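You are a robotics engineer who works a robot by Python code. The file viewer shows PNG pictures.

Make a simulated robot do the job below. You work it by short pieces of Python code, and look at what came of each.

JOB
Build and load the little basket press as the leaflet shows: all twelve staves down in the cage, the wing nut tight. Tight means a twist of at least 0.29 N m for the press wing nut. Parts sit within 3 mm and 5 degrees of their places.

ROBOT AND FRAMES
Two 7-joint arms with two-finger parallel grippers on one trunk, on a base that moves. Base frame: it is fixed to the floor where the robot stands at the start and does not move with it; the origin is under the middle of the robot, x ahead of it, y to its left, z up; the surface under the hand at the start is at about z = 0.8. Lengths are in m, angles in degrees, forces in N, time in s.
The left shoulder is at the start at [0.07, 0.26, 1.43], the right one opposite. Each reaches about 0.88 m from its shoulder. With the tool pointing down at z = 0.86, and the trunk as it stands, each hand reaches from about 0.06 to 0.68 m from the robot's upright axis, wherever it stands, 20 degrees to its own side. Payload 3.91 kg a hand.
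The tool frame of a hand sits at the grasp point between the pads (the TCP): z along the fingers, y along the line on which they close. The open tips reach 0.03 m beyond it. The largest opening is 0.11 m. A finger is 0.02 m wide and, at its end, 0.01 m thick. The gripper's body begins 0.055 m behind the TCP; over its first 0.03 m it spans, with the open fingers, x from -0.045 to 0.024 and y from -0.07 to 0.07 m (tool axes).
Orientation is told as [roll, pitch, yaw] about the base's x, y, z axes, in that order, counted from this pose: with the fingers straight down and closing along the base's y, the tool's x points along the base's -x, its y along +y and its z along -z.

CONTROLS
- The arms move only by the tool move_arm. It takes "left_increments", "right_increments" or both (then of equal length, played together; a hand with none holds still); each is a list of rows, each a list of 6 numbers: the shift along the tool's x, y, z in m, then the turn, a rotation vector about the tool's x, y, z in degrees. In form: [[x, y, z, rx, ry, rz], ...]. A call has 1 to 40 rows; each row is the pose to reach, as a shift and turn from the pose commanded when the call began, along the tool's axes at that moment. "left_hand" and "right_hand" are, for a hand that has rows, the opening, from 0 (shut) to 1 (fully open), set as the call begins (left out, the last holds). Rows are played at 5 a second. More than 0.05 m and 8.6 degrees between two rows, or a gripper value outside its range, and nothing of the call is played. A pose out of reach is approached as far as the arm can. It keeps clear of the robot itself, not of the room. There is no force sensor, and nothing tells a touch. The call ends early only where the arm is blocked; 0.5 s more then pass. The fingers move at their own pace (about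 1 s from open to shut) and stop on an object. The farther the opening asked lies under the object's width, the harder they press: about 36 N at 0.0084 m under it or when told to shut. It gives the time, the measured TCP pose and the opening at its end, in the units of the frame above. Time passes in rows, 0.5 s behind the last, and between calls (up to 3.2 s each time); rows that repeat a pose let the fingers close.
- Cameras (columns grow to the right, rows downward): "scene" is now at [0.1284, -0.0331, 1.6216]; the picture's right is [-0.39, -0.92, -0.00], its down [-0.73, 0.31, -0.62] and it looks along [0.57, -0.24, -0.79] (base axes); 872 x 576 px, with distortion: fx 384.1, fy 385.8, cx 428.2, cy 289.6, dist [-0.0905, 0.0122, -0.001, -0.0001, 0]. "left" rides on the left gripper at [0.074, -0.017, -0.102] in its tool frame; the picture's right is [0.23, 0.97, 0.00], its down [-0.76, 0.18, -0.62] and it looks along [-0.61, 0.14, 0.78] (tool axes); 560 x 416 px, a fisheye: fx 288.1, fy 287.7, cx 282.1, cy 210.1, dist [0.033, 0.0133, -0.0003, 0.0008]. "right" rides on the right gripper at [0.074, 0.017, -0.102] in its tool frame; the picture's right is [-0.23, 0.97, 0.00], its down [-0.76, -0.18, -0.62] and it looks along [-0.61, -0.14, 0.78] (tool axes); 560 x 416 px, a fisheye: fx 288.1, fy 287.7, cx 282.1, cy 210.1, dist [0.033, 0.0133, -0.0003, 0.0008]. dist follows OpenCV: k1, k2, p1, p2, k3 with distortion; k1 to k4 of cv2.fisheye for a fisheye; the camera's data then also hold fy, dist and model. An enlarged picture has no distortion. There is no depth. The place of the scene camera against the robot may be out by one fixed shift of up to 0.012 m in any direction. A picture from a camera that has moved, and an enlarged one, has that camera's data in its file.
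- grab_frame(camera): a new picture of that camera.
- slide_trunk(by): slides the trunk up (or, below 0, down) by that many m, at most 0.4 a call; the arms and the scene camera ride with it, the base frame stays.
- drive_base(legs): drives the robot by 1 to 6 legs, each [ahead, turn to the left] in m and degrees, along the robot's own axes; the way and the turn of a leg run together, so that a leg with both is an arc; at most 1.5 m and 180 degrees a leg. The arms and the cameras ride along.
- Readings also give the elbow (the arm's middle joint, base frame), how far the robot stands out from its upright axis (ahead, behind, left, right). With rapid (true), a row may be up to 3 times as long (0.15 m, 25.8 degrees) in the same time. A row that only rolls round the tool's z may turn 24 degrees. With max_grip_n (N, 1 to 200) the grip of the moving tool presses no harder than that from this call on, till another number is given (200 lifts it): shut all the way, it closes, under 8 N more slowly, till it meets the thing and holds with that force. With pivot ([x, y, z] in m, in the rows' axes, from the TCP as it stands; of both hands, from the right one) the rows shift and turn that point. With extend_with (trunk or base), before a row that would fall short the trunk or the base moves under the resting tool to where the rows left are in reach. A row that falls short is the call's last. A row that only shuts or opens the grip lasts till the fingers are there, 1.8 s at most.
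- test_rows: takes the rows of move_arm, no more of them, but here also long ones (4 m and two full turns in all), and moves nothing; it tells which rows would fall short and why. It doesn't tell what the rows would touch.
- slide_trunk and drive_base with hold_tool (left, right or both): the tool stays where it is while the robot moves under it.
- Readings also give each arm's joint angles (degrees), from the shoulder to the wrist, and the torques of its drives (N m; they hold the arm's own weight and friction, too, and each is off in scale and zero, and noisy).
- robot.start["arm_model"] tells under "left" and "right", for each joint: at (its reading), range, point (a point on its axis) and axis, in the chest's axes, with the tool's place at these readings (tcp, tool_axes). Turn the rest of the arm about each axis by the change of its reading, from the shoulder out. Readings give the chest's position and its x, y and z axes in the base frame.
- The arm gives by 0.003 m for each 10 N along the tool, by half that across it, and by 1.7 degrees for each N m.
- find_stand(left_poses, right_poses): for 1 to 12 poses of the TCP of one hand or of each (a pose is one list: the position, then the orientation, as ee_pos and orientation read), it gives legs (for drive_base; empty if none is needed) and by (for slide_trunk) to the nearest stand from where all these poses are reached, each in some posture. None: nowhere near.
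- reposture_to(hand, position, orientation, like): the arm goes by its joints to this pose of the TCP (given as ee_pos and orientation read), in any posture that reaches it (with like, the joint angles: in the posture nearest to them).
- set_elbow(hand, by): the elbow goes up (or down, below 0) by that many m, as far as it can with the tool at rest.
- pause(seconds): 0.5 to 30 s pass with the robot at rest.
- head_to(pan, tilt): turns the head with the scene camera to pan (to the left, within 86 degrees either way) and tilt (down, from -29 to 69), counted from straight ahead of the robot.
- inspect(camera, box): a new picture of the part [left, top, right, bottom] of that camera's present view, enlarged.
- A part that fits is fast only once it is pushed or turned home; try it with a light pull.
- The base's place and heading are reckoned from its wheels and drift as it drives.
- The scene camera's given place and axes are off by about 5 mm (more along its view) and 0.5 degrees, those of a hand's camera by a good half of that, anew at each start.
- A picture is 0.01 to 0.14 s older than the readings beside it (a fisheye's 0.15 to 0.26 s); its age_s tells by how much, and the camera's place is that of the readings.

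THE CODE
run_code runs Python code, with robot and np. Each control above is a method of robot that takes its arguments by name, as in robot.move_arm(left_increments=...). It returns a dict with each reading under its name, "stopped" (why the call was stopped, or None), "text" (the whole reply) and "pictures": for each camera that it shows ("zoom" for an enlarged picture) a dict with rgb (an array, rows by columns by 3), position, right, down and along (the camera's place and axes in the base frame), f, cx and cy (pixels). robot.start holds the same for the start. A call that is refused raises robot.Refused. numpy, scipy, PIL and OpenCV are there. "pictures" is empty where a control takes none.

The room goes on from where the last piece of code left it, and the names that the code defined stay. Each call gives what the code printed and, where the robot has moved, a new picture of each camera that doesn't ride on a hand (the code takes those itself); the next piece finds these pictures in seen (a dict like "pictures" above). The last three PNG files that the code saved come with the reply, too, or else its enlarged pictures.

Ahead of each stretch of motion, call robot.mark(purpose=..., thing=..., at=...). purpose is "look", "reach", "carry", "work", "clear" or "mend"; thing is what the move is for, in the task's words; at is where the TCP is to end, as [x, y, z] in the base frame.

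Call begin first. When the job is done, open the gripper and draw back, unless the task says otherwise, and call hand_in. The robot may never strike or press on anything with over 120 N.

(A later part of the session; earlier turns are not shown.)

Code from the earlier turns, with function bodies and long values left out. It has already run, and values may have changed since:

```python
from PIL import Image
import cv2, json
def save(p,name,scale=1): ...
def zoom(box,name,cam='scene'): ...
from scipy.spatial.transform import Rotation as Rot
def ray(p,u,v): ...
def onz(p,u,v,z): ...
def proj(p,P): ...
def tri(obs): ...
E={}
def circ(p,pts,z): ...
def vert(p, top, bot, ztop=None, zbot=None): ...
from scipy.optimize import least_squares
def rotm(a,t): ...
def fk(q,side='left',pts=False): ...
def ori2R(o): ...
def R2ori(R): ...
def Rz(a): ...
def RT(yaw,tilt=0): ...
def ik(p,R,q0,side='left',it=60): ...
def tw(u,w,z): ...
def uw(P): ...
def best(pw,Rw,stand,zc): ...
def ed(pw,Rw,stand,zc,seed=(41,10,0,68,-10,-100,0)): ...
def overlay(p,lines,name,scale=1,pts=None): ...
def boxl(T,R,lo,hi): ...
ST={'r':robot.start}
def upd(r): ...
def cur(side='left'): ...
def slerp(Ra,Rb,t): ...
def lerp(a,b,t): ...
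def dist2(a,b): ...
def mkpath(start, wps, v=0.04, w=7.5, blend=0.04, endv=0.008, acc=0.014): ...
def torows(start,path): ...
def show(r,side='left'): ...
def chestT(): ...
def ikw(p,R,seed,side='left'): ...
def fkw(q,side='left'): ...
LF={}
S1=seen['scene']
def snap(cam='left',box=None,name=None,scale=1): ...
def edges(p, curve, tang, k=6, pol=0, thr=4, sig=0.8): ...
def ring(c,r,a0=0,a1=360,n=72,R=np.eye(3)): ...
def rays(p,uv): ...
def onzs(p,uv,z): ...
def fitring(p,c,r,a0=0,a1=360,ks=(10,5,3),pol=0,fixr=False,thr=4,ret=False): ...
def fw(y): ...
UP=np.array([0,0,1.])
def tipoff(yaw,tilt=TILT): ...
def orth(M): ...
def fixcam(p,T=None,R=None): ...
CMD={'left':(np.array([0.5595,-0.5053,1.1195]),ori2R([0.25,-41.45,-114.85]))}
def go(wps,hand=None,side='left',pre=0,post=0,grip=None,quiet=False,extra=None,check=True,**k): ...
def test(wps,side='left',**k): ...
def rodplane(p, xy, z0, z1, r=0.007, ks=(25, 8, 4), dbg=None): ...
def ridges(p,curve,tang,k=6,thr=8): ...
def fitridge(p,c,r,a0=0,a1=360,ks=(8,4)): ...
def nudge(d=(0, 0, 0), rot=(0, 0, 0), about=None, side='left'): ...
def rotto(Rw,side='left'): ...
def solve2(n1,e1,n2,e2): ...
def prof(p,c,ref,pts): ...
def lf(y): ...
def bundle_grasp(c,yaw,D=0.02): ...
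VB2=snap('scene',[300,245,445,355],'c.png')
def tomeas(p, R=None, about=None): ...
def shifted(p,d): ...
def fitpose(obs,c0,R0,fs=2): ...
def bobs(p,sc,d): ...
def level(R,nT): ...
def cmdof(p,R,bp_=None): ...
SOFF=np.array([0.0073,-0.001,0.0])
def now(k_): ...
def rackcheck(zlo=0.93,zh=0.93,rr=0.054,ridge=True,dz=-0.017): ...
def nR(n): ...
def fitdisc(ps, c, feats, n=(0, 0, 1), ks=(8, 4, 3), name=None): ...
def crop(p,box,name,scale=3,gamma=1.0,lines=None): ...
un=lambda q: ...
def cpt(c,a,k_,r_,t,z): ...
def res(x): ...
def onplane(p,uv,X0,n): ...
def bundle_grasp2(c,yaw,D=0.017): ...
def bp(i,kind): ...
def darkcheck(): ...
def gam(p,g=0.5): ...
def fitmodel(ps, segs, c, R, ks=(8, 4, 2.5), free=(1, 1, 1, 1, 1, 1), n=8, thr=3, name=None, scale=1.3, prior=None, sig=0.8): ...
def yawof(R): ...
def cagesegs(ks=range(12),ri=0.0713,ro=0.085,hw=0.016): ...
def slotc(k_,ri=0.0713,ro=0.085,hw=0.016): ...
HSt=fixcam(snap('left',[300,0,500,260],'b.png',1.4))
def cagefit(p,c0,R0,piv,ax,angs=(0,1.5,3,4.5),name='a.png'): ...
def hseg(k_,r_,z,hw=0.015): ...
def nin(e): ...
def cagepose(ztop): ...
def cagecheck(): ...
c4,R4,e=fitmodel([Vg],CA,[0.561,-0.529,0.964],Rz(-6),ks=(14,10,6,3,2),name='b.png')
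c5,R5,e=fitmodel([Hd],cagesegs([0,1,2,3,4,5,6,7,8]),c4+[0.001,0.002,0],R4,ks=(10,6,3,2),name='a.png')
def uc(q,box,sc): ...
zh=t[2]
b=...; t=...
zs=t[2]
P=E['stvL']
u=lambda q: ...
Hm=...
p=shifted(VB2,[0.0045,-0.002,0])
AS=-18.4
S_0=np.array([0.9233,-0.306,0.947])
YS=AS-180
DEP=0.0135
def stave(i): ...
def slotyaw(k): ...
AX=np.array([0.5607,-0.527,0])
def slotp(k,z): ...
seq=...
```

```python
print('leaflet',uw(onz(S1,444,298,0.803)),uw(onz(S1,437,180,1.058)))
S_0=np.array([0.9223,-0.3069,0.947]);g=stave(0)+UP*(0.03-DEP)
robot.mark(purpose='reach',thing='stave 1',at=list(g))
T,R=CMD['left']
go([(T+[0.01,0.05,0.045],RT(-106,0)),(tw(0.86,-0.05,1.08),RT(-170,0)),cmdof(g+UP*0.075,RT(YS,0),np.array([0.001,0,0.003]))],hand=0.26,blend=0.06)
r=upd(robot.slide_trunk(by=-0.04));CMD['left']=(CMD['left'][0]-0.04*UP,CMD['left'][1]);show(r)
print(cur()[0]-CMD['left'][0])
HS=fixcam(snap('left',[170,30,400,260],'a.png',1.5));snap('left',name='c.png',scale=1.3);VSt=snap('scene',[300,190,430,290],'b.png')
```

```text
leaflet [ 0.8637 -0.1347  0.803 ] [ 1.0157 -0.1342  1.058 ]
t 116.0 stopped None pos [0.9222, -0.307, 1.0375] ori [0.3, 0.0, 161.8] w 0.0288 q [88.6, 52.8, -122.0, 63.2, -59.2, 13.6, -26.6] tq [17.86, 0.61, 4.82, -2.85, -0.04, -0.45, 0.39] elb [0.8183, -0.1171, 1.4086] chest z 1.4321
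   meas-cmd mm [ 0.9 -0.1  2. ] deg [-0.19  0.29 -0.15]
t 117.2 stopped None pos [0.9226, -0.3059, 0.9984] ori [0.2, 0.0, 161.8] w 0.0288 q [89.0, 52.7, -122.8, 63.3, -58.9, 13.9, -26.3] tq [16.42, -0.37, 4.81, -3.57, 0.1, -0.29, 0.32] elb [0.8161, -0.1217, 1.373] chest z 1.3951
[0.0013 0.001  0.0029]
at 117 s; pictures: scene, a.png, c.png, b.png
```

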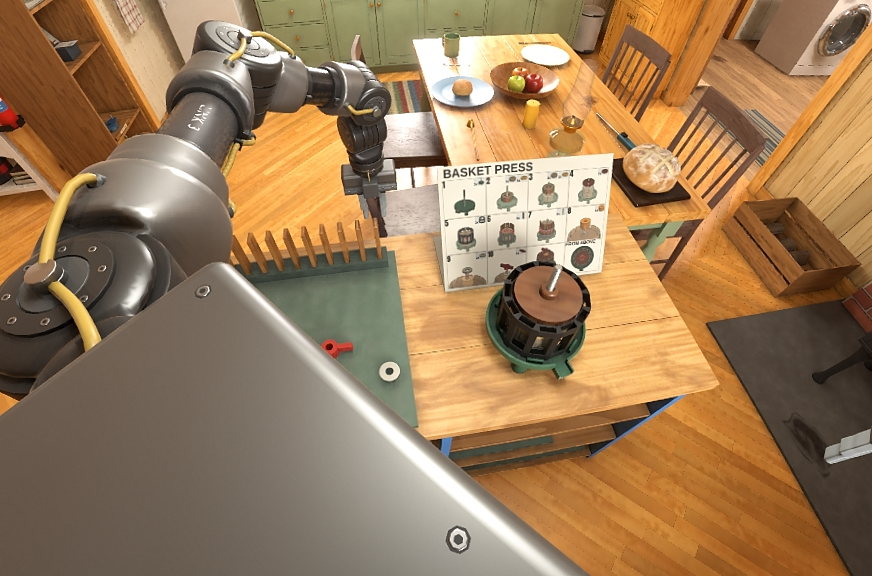

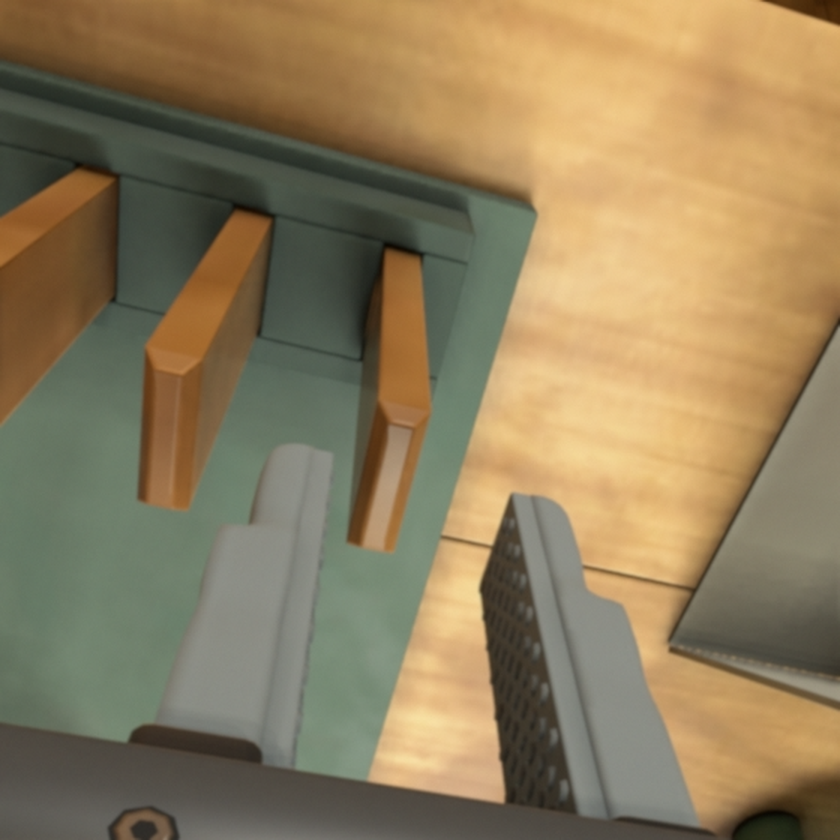

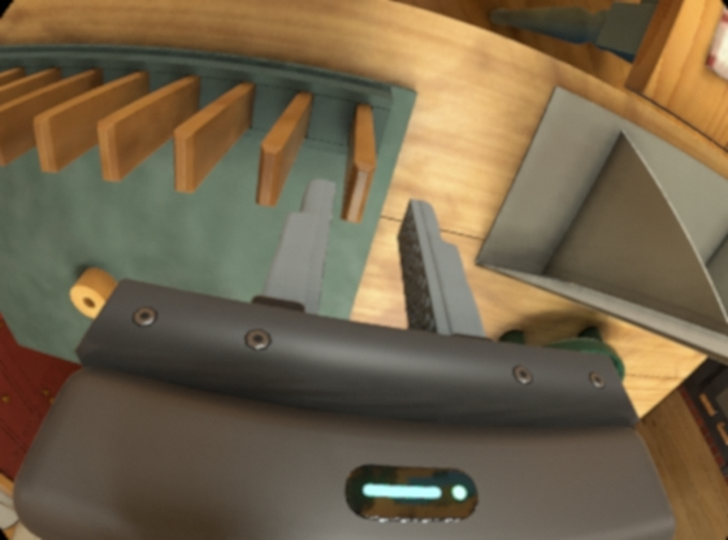

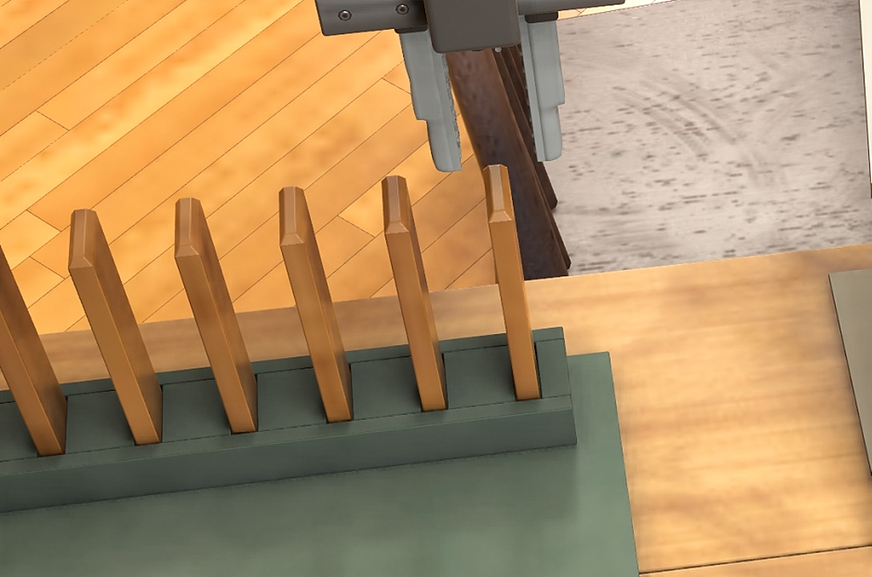

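```python
SA,SB,SC,SLEN=0.0154,0.0046,0.003,0.138
M=[(SA,SB,-SC),(SA,-SB,-SC),(-SA,SB,-SC),(-SA,-SB,-SC),(SA,SB,-0.1143),(SA,-SB,-0.1143)];M=M+[(x,y+0.042,z) for x,y,z in M]+[(-SA,0.042-SB,-0.1143)]
uv=np.array([(380,402),(430,408),(346,542),(395,552),(384,247),(421,254),(145,348),(200,361),(138,500),(189,508),(236,208),(272,215),(259,335)])/1.5
c,Rr,e=fitpose([(HS,M,uv)],S_0,Rz(AS));print(c,yawof(Rr),Rr[:,2],e)
def rowsegs(idx,rel):
    S=[]
    for i in idx:
        y=0.042*i;sg=-1 if i>rel else 1
        S+=[((SA,y+SB,-0.006),(SA,y+SB,-0.11)),((SA,y-SB,-0.006),(SA,y-SB,-0.11)),((-SA,y-SB*(-sg if False else 1)*(1 if i>rel else -1),-0.006),(-SA,y-SB*(1 if i>rel else -1),-0.11)),((SA,y+SB*(1 if i>rel else -1),-SC),(-SA,y+SB*(1 if i>rel else -1),-SC))]
    return S
HSw=fixcam(snap('left',[20,20,320,220]))
c,Rr,e=fitmodel([HSw],rowsegs(range(5),0.5),c,Rr,ks=(5,3,2),name='a.png',scale=1.6);print(c,yawof(Rr),Rr[:,2],e)
T,R=cur();print('in tool',R.T@(c-T))
p=shifted(VSt,[0.0045,-0.002,0]);overlay(p,[(l,'red') for s_ in (1,-1) for l in boxl(T,R,(-0.01,s_*0.0144,0.0),(0.01,s_*0.0244,0.03))]+[(l,'cyan') for i in range(4) for l in boxl(c+Rr@[0,0.042*i,0],Rr,(-SA,-SB,-0.1143),(SA,SB,-SC))],'b.png',1.3)
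```

```text
[ 0.9207 -0.3021  0.9473] -18.104756016440444 [-0.0028 -0.0027  1.    ] 1.42
[ 0.92   -0.3017  0.9483] -18.80216381683981 [-0.0051  0.0006  1.    ] in=119/120 of 160 med=0.23px
in tool [-0.0038 -0.0033  0.0501]
at 117 s; pictures: a.png, b.png
```

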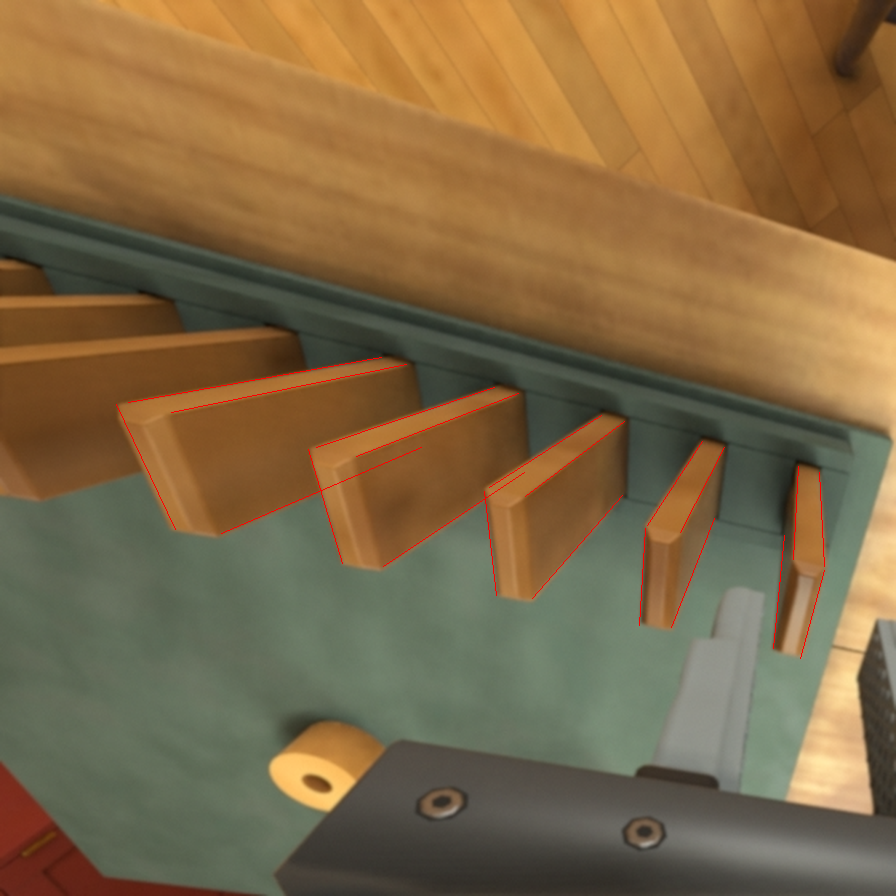

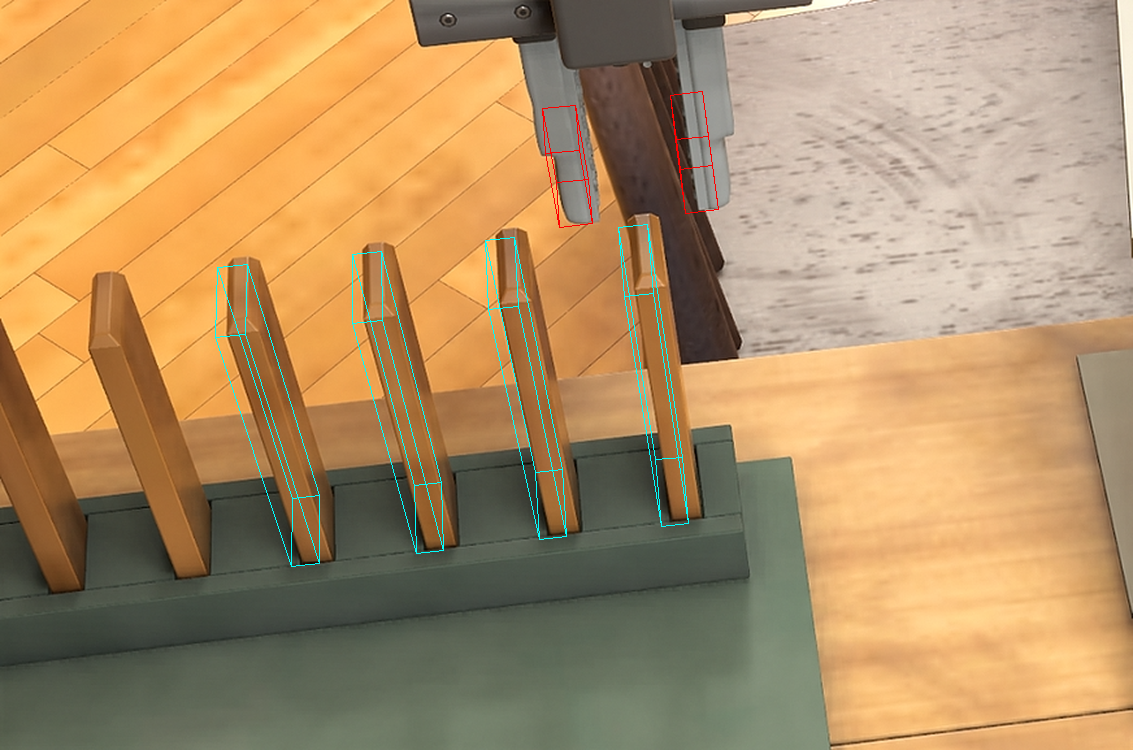

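```python
S_0=np.array([0.9203,-0.3019,0.948]);AS=-18.5;YS=AS-180
g=stave(0)+UP*(0.03-DEP);a=tomeas(g,RT(YS,0))
go([(a[0]+0.018*UP,a[1],None,0.008),a],v=0.015)
go([],hand=0,post=1)
T,R=cur();HG=fixcam(snap('left',[220,60,380,250]))
crop(HG,(0,0,560,560),'a.png',1.6,0.8,[(l,'cyan') for l in boxl(stave(0),Rz(AS),(-SA,-SB,-0.1143),(SA,SB,-SC))])
VSt=snap('scene',[340,190,410,280],'b.png')
```

```text
t 118.2 stopped None pos [0.9186, -0.3038, 0.9628] ori [-0.5, 0.0, 161.5] w 0.0288 q [84.0, 50.9, -122.5, 60.5, -55.3, 13.7, -26.5] tq [17.8, 1.84, 4.71, -2.89, 0.04, -0.41, 0.35] elb [0.8144, -0.1256, 1.3508] chest z 1.3934
   meas-cmd mm [-0.4 -0.9  1.2] deg [ 0.39  0.11 -0.15]
t 119.0 stopped None pos [0.9174, -0.3021, 0.9633] ori [-0.5, 0.0, 161.5] w 0.0086 q [84.1, 51.0, -122.5, 60.5, -55.4, 13.7, -26.5] tq [17.23, 1.15, 3.88, -3.16, -0.01, -0.3, 0.32] elb [0.8135, -0.1272, 1.3548] chest z 1.3934
   meas-cmd mm [-1.6  0.8  1.7] deg [ 0.39  0.11 -0.15]
at 119 s; pictures: scene, a.png, b.png
```

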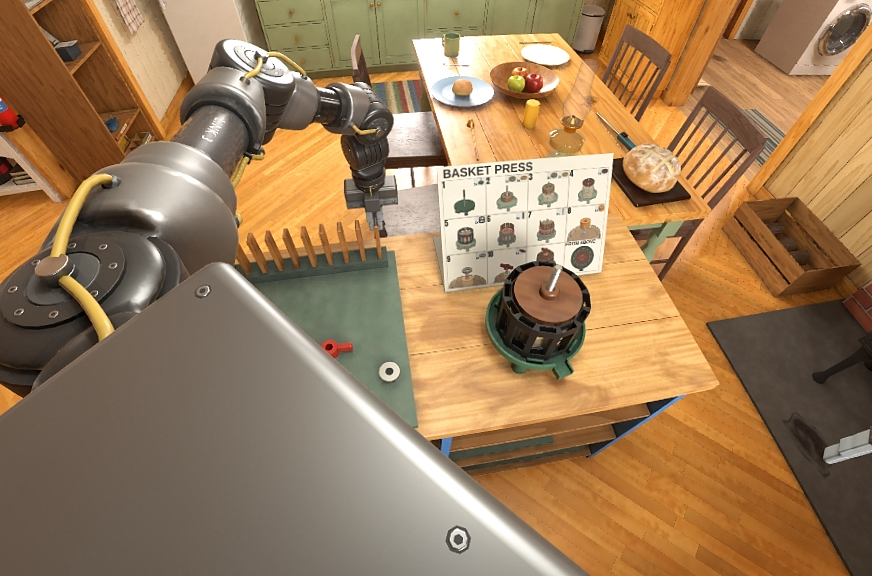

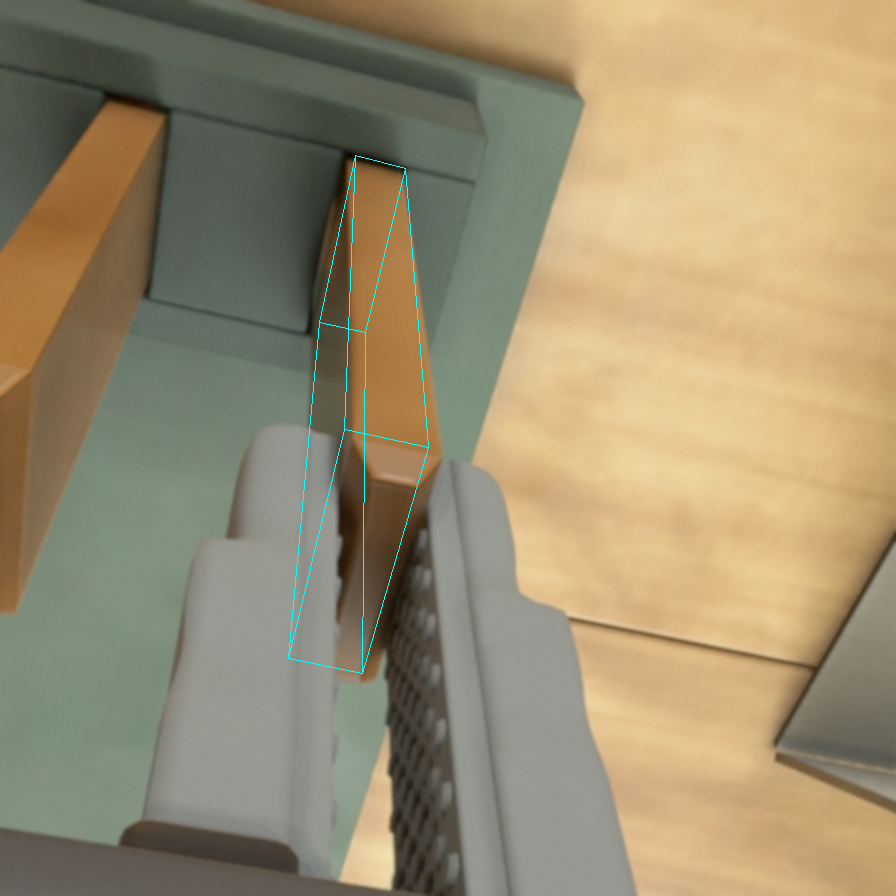

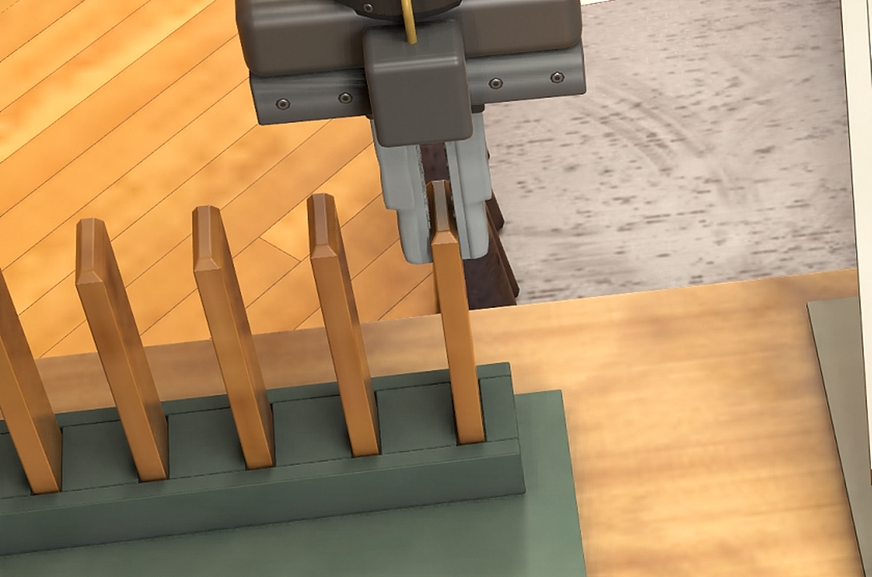

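```python
CTOP=0.962
def slot_route(k,bias):
    y=slotyaw(k);hv=cmdof(slotp(k,CTOP+0.012+0.1535),RT(y,0),bias);hi=hv[0]+UP*0.026
    ang=(-6.2+30*k-38+180)%360-180;W=[]
    if abs(ang)>112:
        a=38+np.sign(ang)*(abs(ang)-62);W.append((AX+0.088*fw(a)+UP*hi[2],RT(y+0.12*(YS-y),0),None,0.05))
    return W+[(hi,hv[1],None,0.016),(hv[0],hv[1],0.012)]
def carry(k,bias=np.array([0.0,0.0,0.003])):
    T,R=CMD['left'];y=slotyaw(k);t=uw(T)
    robot.mark(purpose='carry',thing='stave',at=list(slotp(k,1.003)))
    mid=tw(0.86,-0.05+0.25*max(0,t[1]-0.1),1.135)
    go([(T+0.055*UP,R,0.03,0.022),(mid,RT(YS+0.45*(y-YS),0),None,0.07)]+slot_route(k,bias),v=0.042)
carry(-2)
HF=fixcam(snap('left',name='c.png',scale=1.3));HK=fixcam(snap('left',[220,50,380,250],'a.png',1.6));VK=snap('scene',[490,215,630,345],'b.png',1.2)
```

```text
t 122.8 stopped None pos [0.5958, -0.5991, 1.1261] ori [-0.1, -0.2, -155.9] w 0.0086 q [98.3, 0.5, -122.5, 42.6, -73.2, 29.3, 45.3] tq [24.53, 0.38, 2.88, -4.56, -0.05, -0.35, 0.35] elb [0.5836, -0.3578, 1.4289] chest z 1.3895
   meas-cmd mm [ 3.5 -0.6  1.6] deg [ 0.11  0.42 -0.05]
at 123 s; pictures: scene, c.png, a.png, b.png
```

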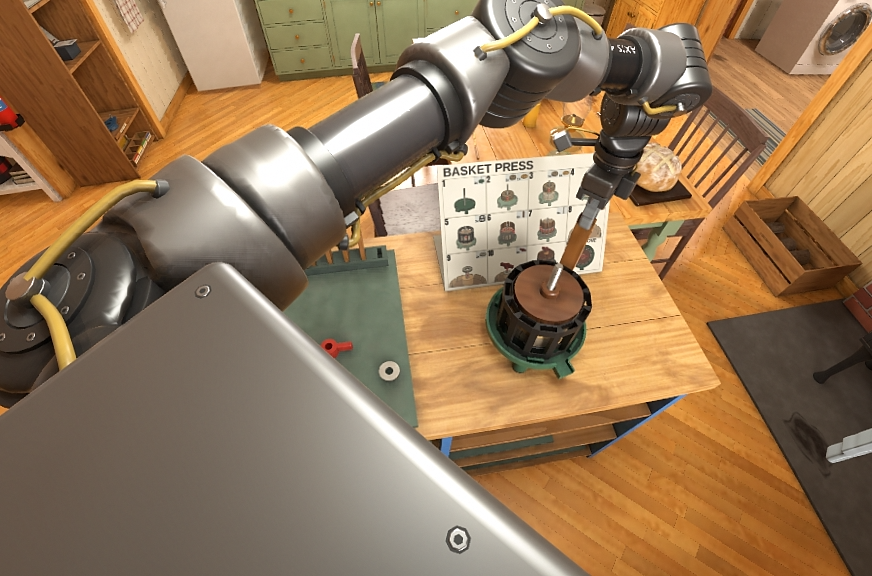

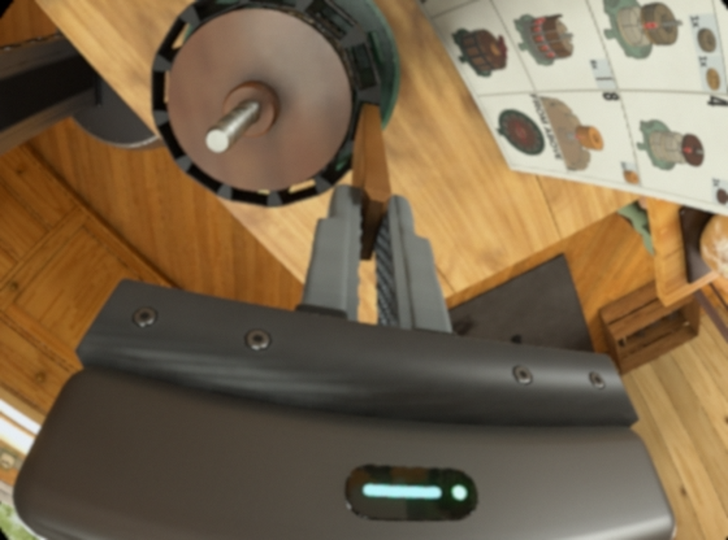

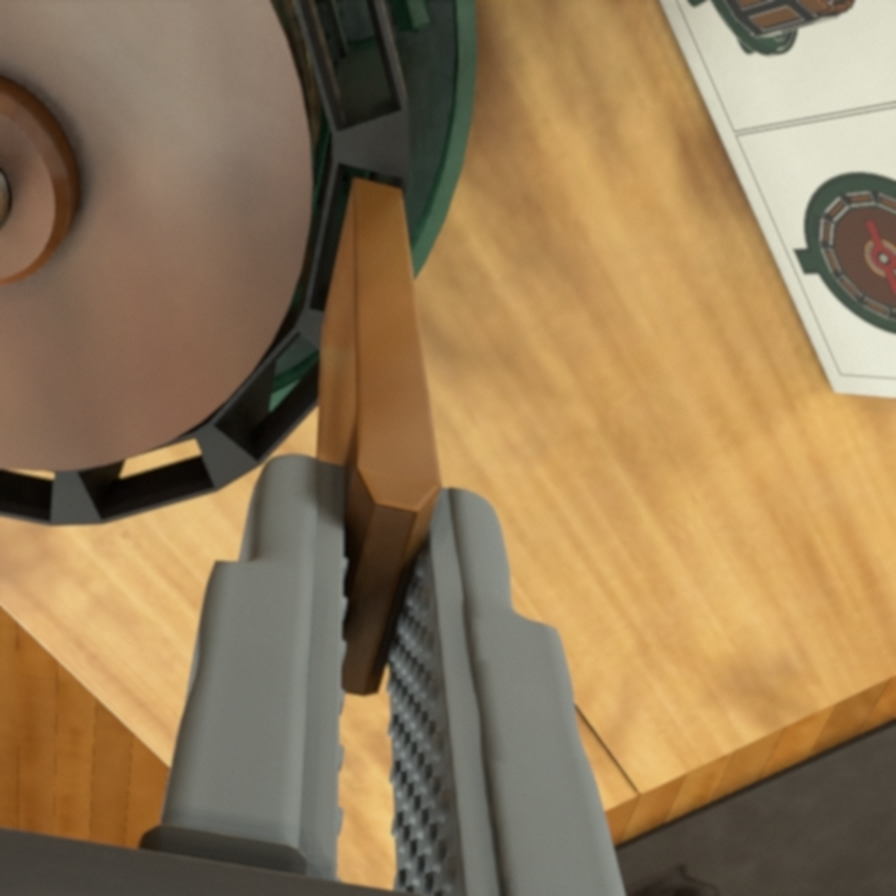

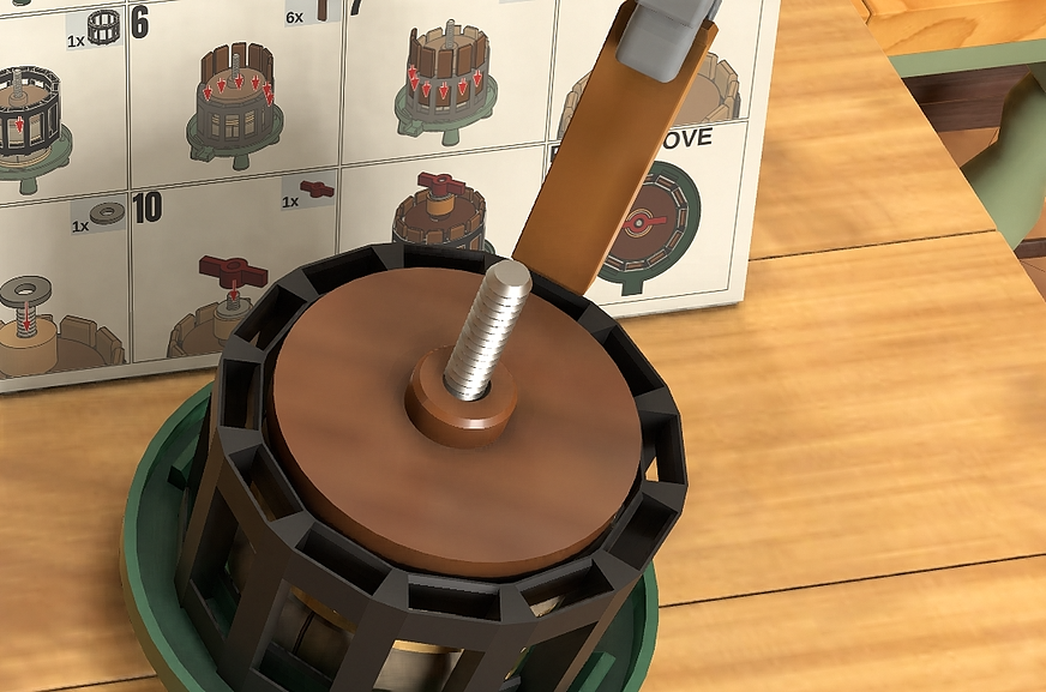

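```python
def fitmulti(pl,c,R,ks=(8,4,2.5),free=(1,1,1,1,1,1),thr=3,prior=None,step=0.004):
    # pl: list of (picture, segs); prior: function (c,R)-> extra residuals in px units
    c=np.array(c,float);free=np.array(free,bool);PL=[]
    for p,segs in pl:
        M=[];TG=[]
        for A_,B_ in segs:
            A_,B_=np.array(A_,float),np.array(B_,float);L_=np.linalg.norm(B_-A_);n=int(np.clip(L_/step,4,24))
            M.append(A_+np.outer(np.linspace(0.12,0.88,n),B_-A_));TG.append(np.tile((B_-A_)/L_,(n,1)))
        PL.append((p,np.concatenate(M),np.concatenate(TG)))
    for k in ks:
        data=[]
        for p,M,TG in PL:
            uv,i=edges(p,M@R.T+c,TG@R.T,k=k,thr=thr)
            if len(i)==0: continue
            X=M[i]@R.T+c;t=proj(p,X+TG[i]@R.T*1e-3)-proj(p,X);t/=np.linalg.norm(t,axis=1)[:,None];data.append((p,uv,M[i],np.c_[t[:,1],-t[:,0]]))
        def un_(y): x=np.zeros(6);x[free]=y;return c+x[:3],Rot.from_rotvec(x[3:]).as_matrix()@R
        def res(y):
            cc,RR=un_(y);o=[((proj(p,M@RR.T+cc)-uv)*nn).sum(1) for p,uv,M,nn in data]
            return np.concatenate(o+([np.tile(prior(cc,RR)/4,16)] if prior else []))
        s=least_squares(res,np.zeros(free.sum()),loss='cauchy',f_scale=max(0.5,k/5),x_scale=np.array([1,1,1,12,12,12])[free]*1e-3);c,R=un_(s.x)
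    N=sum(len(d[1]) for d in data);f=np.abs(s.fun[:N])
    return c,R,(int((f<1.0).sum()),sum(len(x[1]) for x in PL),round(float(np.median(f)),2))
def circsegs(c,r_,n=36):
    P_=ring(c,r_,n=n+1)[0];return [(P_[i],P_[i+1]) for i in range(n)]
def incage(p,c,Rc):
    q=dict(p);q['position']=Rc.T@(np.array(p['position'])-c)
    for k_ in ('right','down','along'): q[k_]=Rc.T@np.array(p[k_])
    return q
def stavesegs(p,c,R,top=True):
    # visible edges; origin at the top centre, x along the width, y across, z up
    o=R.T@(np.array(p['position'])-c);S=[];fx=lambda s_:s_*o[0]>SA;fy=lambda s_:s_*o[1]>SB;zb=-SLEN+SC
    for sx in (1,-1):
        for sy in (1,-1):
            if fx(sx) or fy(sy): S.append(((sx*SA,sy*SB,-0.05 if p['cam']=='left' and sx*o[0]<0 else -0.014),(sx*SA,sy*SB,zb)))
        if fx(sx):
            S+=[((sx*SA,SB,zb),(sx*SA,-SB,zb))]*3
            if top: S+=[((sx*SA,SB,-SC),(sx*SA,-SB,-SC))]*2
    for sy in (1,-1):
        if fy(sy) and p['cam']!='left': S.append(((SA,sy*SB,zb),(-SA,sy*SB,zb)))
    return S
FILLED=[]
DARKC=np.array([0,0,0.008])
def cagemodel(k=None): return cagesegs([j for j in range(12) if j not in [f%12 for f in FILLED] and (k is None or j!=k%12)])
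def measure(k,zt=0.0165):
    T,R=cur();Hw=gam(fixcam(snap('left',[95,0,335,200])),0.6);Hn=gam(fixcam(snap('left',[235,55,345,215])),0.7)
    Vv=gam(shifted(snap('scene',[490,185,640,345]),SOFF+[-0.003,-0.003,0]),0.6)
    cm=cagemodel(k)+circsegs(DARKC,0.0675)+circsegs(DARKC+[0,0,0.016],0.0163,12)
    best=None
    for dx in (0,0.003,-0.003):
        for dy in (0,0.003,-0.003):
            r_=fitmulti([(Hw,cm)],AX+UP*CTOP+[dx,dy,0],Rz(-6.2),ks=(6,3),free=(1,1,1,0,0,1),step=0.006)
            if best is None or r_[2][0]>best[2][0]: best=r_
    ch,Rh,eh=fitmulti([(Hw,cm)],best[0],best[1],ks=(2.5,2),free=(1,1,1,0,0,1))
    cs,Rs,es=fitmulti([(Vv,cagemodel(k)+circsegs(DARKC,0.0675))],CS0[0],CS0[1],ks=(10,6,3,2),free=(1,1,1,0,0,1))
    h,v=incage(Hn,ch,Rh),incage(Vv,cs,Rs);Tc=Rh.T@(T-ch);Rc=Rh.T@R;S0_=Rc@np.diag([1.,-1,-1]);c0=Tc+Rc[:,2]*zt
    def prior(c,Rr):
        d=Rc.T@(c-c0);w=Rot.from_matrix(S0_.T@Rr).as_rotvec();return np.array([d[0]/0.004,d[1]/0.0006,d[2]/0.0015,w[0]/0.01,w[1]/0.03,w[2]/0.004])
    best=None
    for dx in (0,0.002,-0.002):
        r_=fitmulti([(h,stavesegs(h,c0,S0_))],c0+Rc[:,0]*dx,S0_,ks=(12,6,3),prior=prior)
        if best is None or r_[2][0]>best[2][0]: best=r_
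    c1,R1,e1=best
    c2,R2,e2=fitmulti([(h,stavesegs(h,c1,R1)),(v,stavesegs(v,c1,R1,False))],c1,R1,ks=(5,3,2),prior=prior)
    Q=Rz(30*k);out={}
    for nm,c_,R_,e_ in (('hand',c1,R1,e1),('both',c2,R2,e2)):
        foot=Q.T@(c_-SLEN*R_[:,2])-[0.0782,0,0];lean=Q.T@R_[:,2];yw=(np.degrees(np.arctan2(*(Q.T@R_[:,0])[1::-1]))-90+90)%180-90
        print(' ',nm,'foot rad,tan,z mm',np.round(foot*1000,1),'lean deg',np.round(np.degrees(lean[:2]),2),'yaw',round(yw,1),'grip',np.round(1000*Rc.T@(c_-Tc),1),e_)
    print('  cage hand',ch,round(yawof(Rh),1),eh,'scene',cs,round(yawof(Rs),1),es)
    sl=lambda p:[(np.array(s_)@R2.T+c2,'cyan') for s_ in stavesegs(p,c2,R2)]+[(np.array(s_),'red') for s_ in cagemodel()]
    overlay(h,sl(h),'a.png',1.25);overlay(v,sl(v),'b.png',1.25);a_,b_=Image.open('a.png'),Image.open('b.png')
    im=Image.new('RGB',(a_.width+b_.width,max(a_.height,b_.height)));im.paste(a_,(0,0));im.paste(b_,(a_.width,0));im.save('m.png');os.remove('a.png');os.remove('b.png')
    W=Rh@Q
    return dict(shift=-W@np.r_[foot[:2],0],z=foot[2],rot=np.degrees(np.cross(W@lean,UP))-UP*yw,footT=Rc.T@(c2-SLEN*R2[:,2]-Tc),Hw=Hw,ch=ch,Rh=Rh,cs=cs,Rs=Rs,v=v,grip=Rc.T@(c2-Tc))
import os
CS0=(np.array([0.561,-0.527,0.963]),Rz(-6.1))
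m=measure(-2);print(m['shift'],m['rot'],m['footT'])
print('dark plate in cage frame',fitring(incage(m['Hw'],m['ch'],m['Rh']),DARKC,0.0675,ks=(5,3)),fitring(m['v'],DARKC,0.0675,ks=(5,3)))
```

```text
hand foot rad,tan,z mm [0. 2. 9.] lean deg [0.51 1.62] yaw 0.3 grip [ 5.  -0.5 16.4] (58, 89, 0.17)
  both foot rad,tan,z mm [-0.   2.2  9.1] lean deg [ 1.17 -0.1 ] yaw -0.2 grip [ 1.   1.1 16.2] (138, 180, 0.28)
  cage hand [ 0.5623 -0.5265  0.9628] -6.0 (256, 453, 0.39) scene [ 0.5589 -0.5243  0.9675] -6.0 (292, 405, 0.3)
[-0.002  -0.0009  0.    ] [-1.1125 -0.3844  0.1665] [ 0.0018 -0.0015  0.1542]
dark plate in cage frame (array([-0.0001,  0.    ,  0.008 ]), np.float64(0.06747), 'n=65/66 rms=0.25mm') (array([ 0.    , -0.0001,  0.008 ]), np.float64(0.06732), 'n=71/72 rms=0.17mm')
at 123 s; pictures: m.png
```

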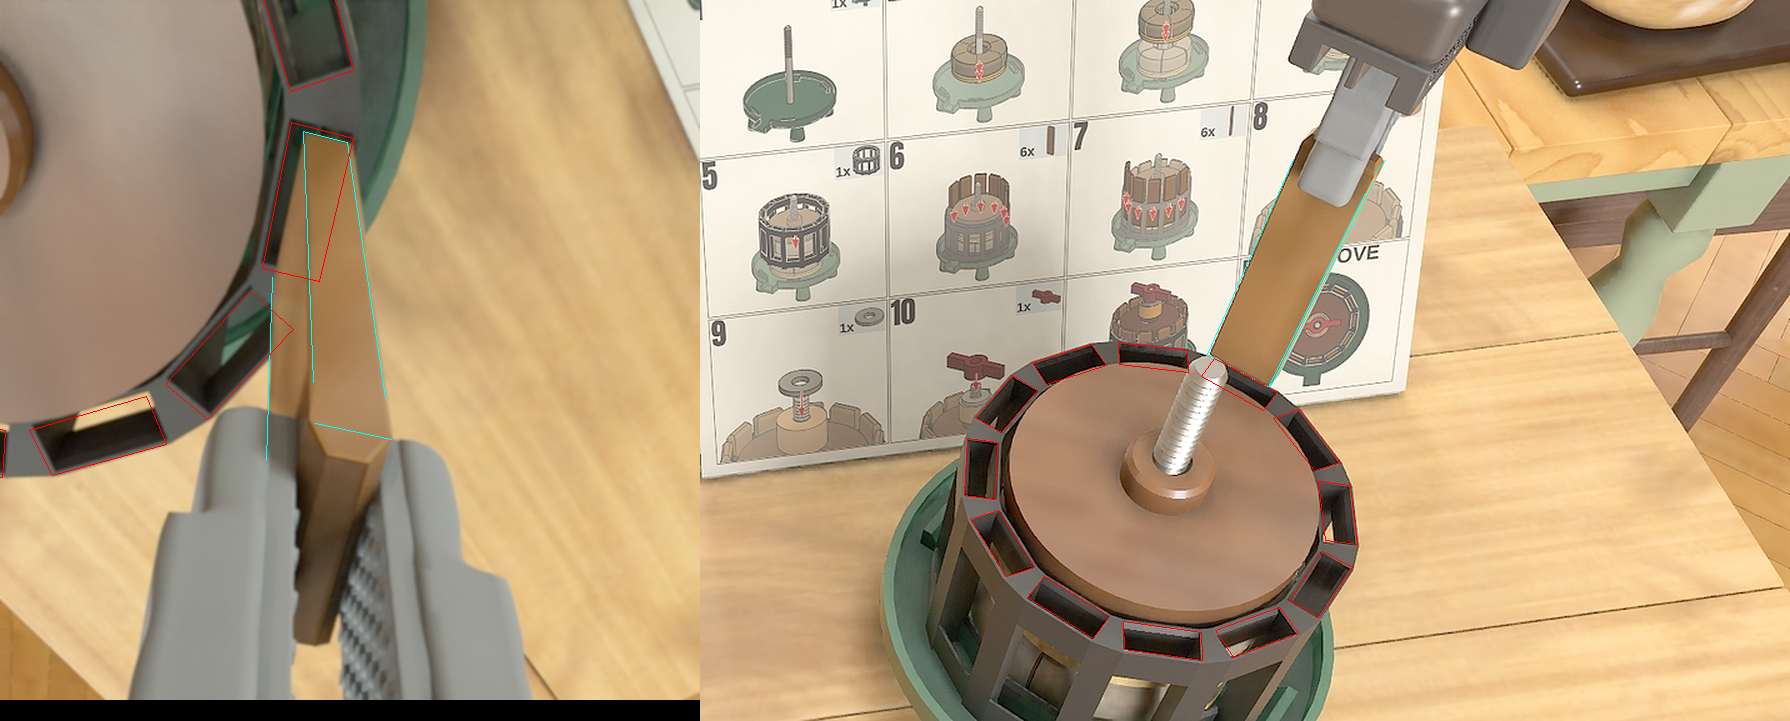

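```python
def insert(m,rest=0.0008,f=0.8):
    a=nudge(m['shift']-UP*max(0.0,m['z']-0.005),np.array(m['rot'])*f,m['footT']);z=min(m['z'],0.005)
    go([(a[0],a[1],0.005,0.002),(a[0]-UP*(z+0.008),a[1],0.006,0.003),(a[0]-UP*(z+0.114-rest),a[1],0.022)],endv=0.004)
insert(m)
HK=fixcam(snap('left',[150,30,400,250],'a.png',1.3));VK=snap('scene',[490,215,630,365],'b.png',1.2)
```

```text
t 125.1 stopped None pos [0.591, -0.5968, 1.0073] ori [0.9, 0.0, -155.9] w 0.0086 q [85.8, -1.7, -124.4, 35.1, -64.4, 24.0, 45.2] tq [21.62, -2.95, 2.74, -2.91, 0.17, 0.5, 0.34] elb [0.5685, -0.3613, 1.3459] chest z 1.3895
   meas-cmd mm [1.6 0.3 5.1] deg [ 0.17  0.14 -0.18]
at 125 s; pictures: scene, a.png, b.png
```

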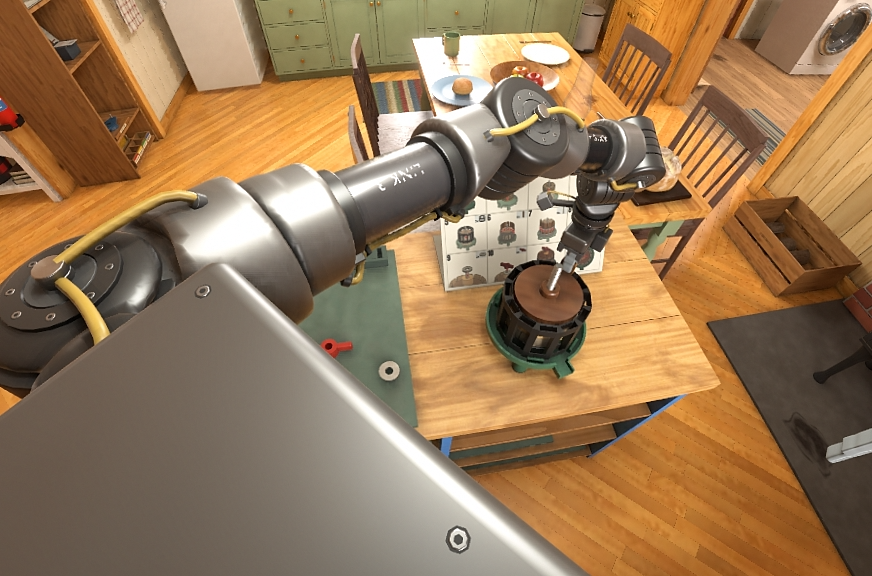

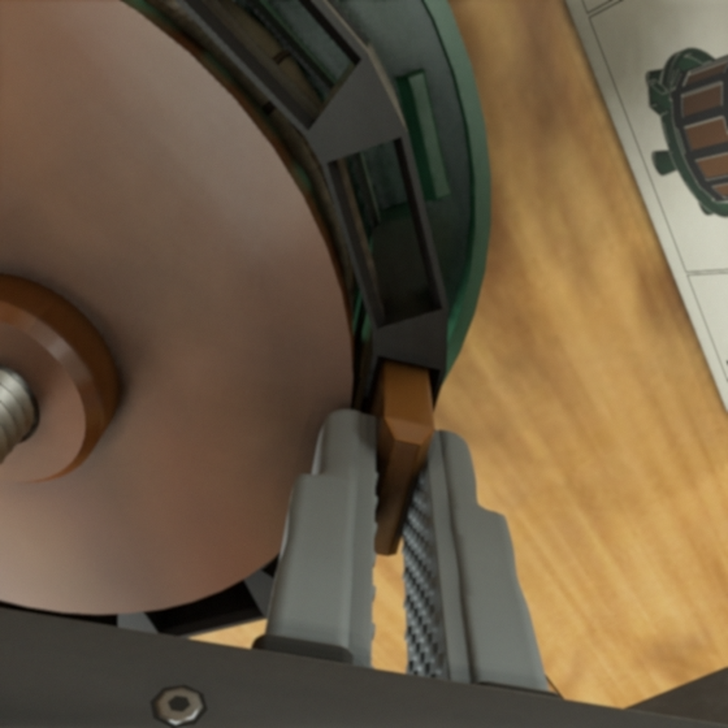

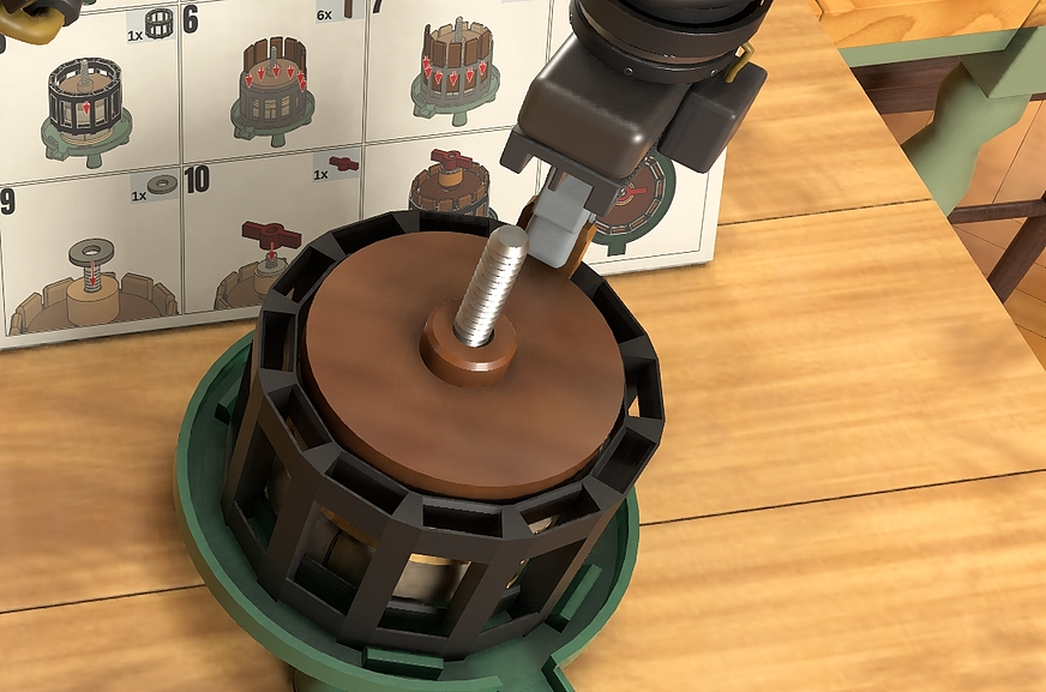

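```python
PB=np.array([-0.0008,0.0,0.0018])   # measured minus commanded at the holder
def release_and_reach(k,i):
    T,R=CMD['left'];robot.mark(purpose='clear',thing='stave',at=list(T+0.04*UP))
    go([],hand=0.25,post=1,quiet=True);FILLED.append(k)
    if i is None: return
    g=stave(i)+UP*(0.03-DEP);gc=cmdof(g,RT(YS,0),PB);robot.mark(purpose='reach',thing='stave %d'%(i+1),at=list(g))
    ang=abs((-6.2+30*k-38+180)%360-180);h=0.095 if ang>112 else 0.055;y=slotyaw(k)
    go([(T+h*UP+(0 if ang>112 else 0.0),R,0.03,0.03),(tw(0.86,-0.05+0.25*max(0,uw(g)[1]-0.1),1.06),RT(YS+0.4*(y-YS),0),None,0.07),(gc[0]+0.05*UP,gc[1],None,0.025),(gc[0],gc[1],0.018)],v=0.042,quiet=True)
def lookstave(i,name='a.png'):
    T,R=cur();h=gam(fixcam(snap('left',[150,45,350,235])),0.8);idx=[j for j in (0,1,2) if i+j<12];S=[]
    for j in idx:
        y=0.042*j;sg=1 if j>0 else -1
        S+=[((SA,y+SB,-0.006),(SA,y+SB,-0.11)),((SA,y-SB,-0.006),(SA,y-SB,-0.11)),((-SA,y-SB*sg,-0.03),(-SA,y-SB*sg,-0.11))]+[((SA,y+SB,-SC),(SA,y-SB,-SC))]*2+[((SA,y+SB,-0.1143),(SA,y-SB,-0.1143))]*2+[((-SA+0.0025,y+0.002,0),(-SA+0.0025,y-0.002,0))]*2+[((SA,y+SB*sg,-SC),(-SA,y+SB*sg,-SC))]
    best=None
    for dx in (0,0.0025,-0.0025):
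        for dy in (0,0.002,-0.002):
            r_=fitmulti([(h,S)],stave(i)+Rz(AS)@[dx,dy,0],Rz(AS),ks=(7,4,2.5),free=(1,1,1,0,0,0),step=0.008)
            if best is None or r_[2][0]>best[2][0]: best=r_
    c,Rr,e=best;overlay(h,[(np.array(s_)@Rr.T+c,'cyan') for s_ in S],name,1.0)
    d=c+UP*(0.03-DEP)-T;print('stave',i+1,c,'from plan',np.round((c-stave(i))*1000,1),'tool error mm',np.round(d*1000,1),e,'meas-cmd',np.round((T-CMD['left'][0])*1000,1));return d
def tops(name='b.png'):
    Vv=gam(shifted(snap('scene',[490,225,630,365]),SOFF+[-0.003,-0.003,0]),0.6)
    cs,Rs,es=fitmulti([(Vv,cagemodel()+circsegs(DARKC,0.0675)+circsegs(DARKC+[0,0,0.016],0.0163,12))],CS0[0],CS0[1],ks=(10,6,3,2),free=(1,1,1,0,0,1));v=incage(Vv,cs,Rs);L=[]
    for k in FILLED:
        Q=Rz(30*k+90);c=0.0782*fw(30*k)+UP*(SLEN-0.114)
        L.append((np.array([(SA-.0025,SB-.0025,0),(-SA+.0025,SB-.0025,0),(-SA+.0025,-SB+.0025,0),(SA-.0025,-SB+.0025,0),(SA-.0025,SB-.0025,0)])@Q.T+c,'cyan'))
    overlay(v,L,name,1.3);print('cage (head camera)',cs,round(yawof(Rs),1),es)
release_and_reach(-2,1);d=lookstave(1);tops()
```

```text
stave 2 [ 0.9345 -0.263   0.9468] from plan [ 0.9 -0.9 -1.2] tool error mm [-3.  -1.9 -2.4] (98, 192, 0.25) meas-cmd [3.1 1.  3. ]
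cage (head camera) [ 0.5591 -0.5245  0.9667] -6.2 (298, 453, 0.32)
at 130 s; pictures: scene, a.png, b.png
```

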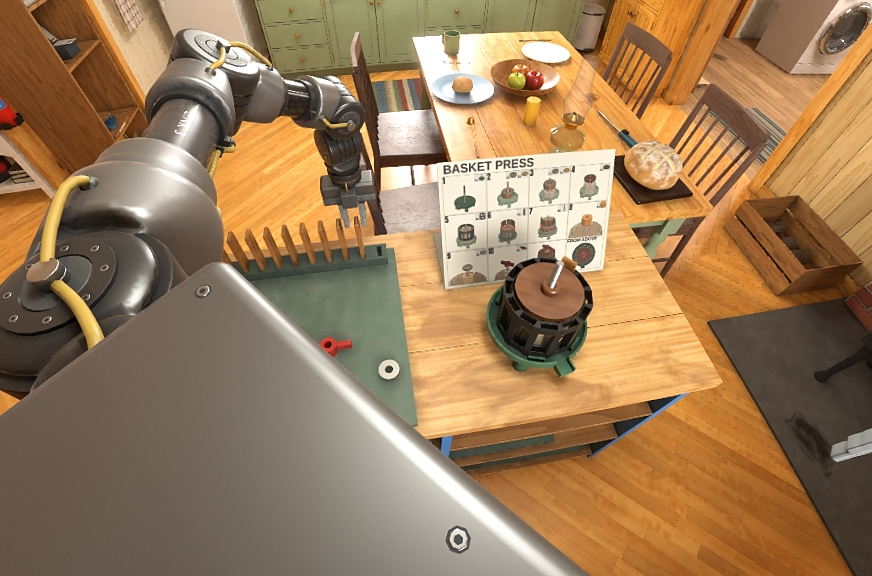

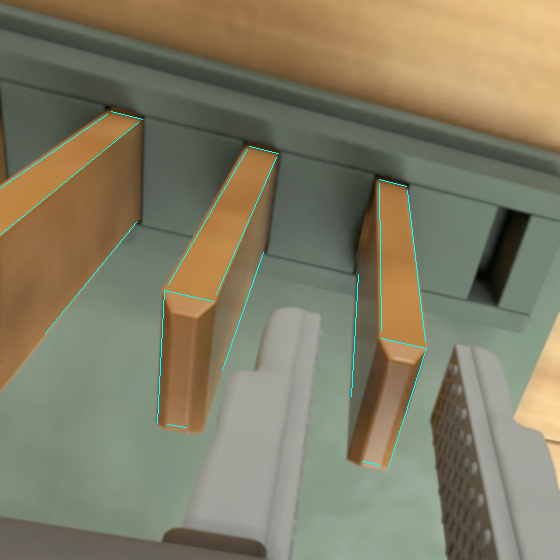

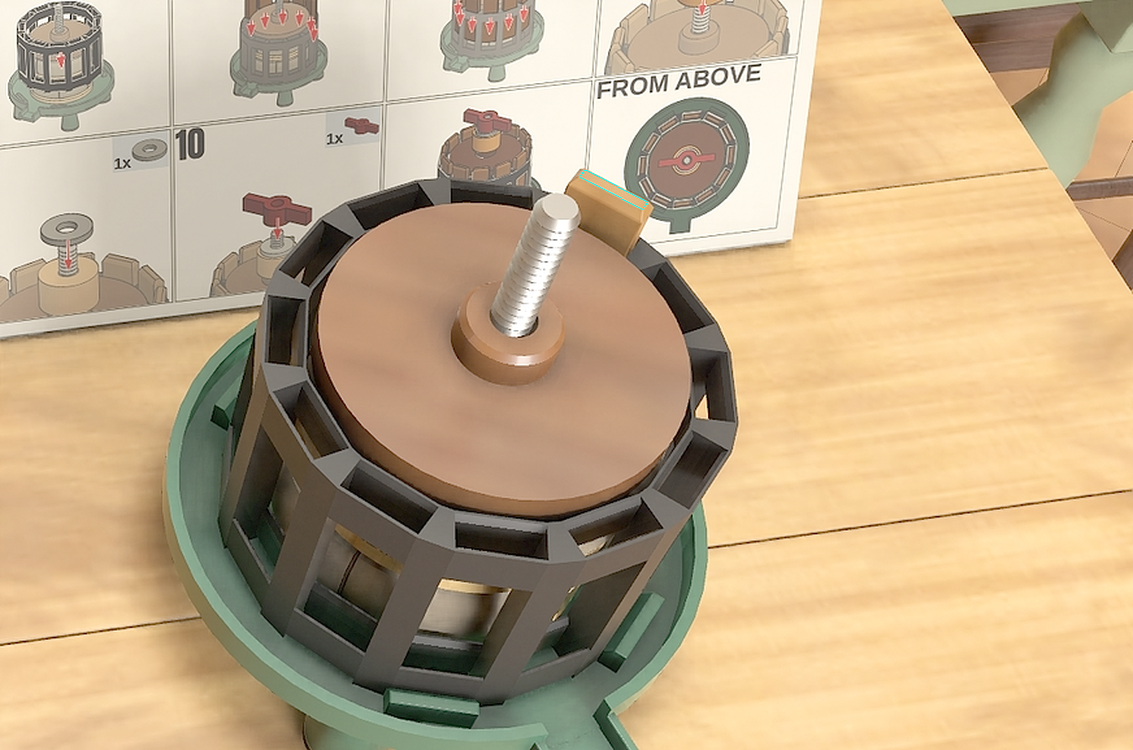

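```python
def grip(d):
    if np.linalg.norm(d)>0.0012: go([nudge(d)],hand=0,post=2,quiet=True,v=0.01,endv=0.01,check=False)
    else: go([],hand=0,post=1,quiet=True)
    print('width',ST['r']['left_width'])
    assert 0.006<ST['r']['left_width']<0.012
CS0=(np.array([0.559,-0.5245,0.9667]),Rz(-6.1));AX=np.array([0.5615,-0.5265,0])
grip(d);carry(-1,np.array([0.002,0,0.002]));m=measure(-1);print(m['shift'],m['rot'])
```

```text
width 0.0088
t 134.0 stopped None pos [0.6244, -0.5731, 1.1289] ori [-0.1, 0.1, -126.2] w 0.0088 q [100.5, 8.5, -119.2, 53.4, -73.6, 24.7, 76.7] tq [23.99, 1.2, 4.76, -3.8, 0.01, -0.31, 0.29] elb [0.6328, -0.3332, 1.4364] chest z 1.3829
   meas-cmd mm [ 1.8 -0.4  3.4] deg [ 0.24  0.22 -0.35]
  hand foot rad,tan,z mm [-0.6 -0.1 11.1] lean deg [0.3  1.22] yaw 0.2 grip [ 4.2 -0.5 16.1] (63, 89, 0.22)
  both foot rad,tan,z mm [-0.6  0.1 11.4] lean deg [ 0.58 -0.22] yaw 0.1 grip [ 0.9  0.2 15.8] (148, 180, 0.26)
  cage hand [ 0.5618 -0.5251  0.9637] -6.5 (258, 429, 0.43) scene [ 0.5588 -0.5243  0.9672] -6.2 (286, 381, 0.3)
[ 0.0004 -0.0005  0.    ] [-0.5237 -0.3364 -0.1217]
at 134 s; pictures: scene, m.png
```

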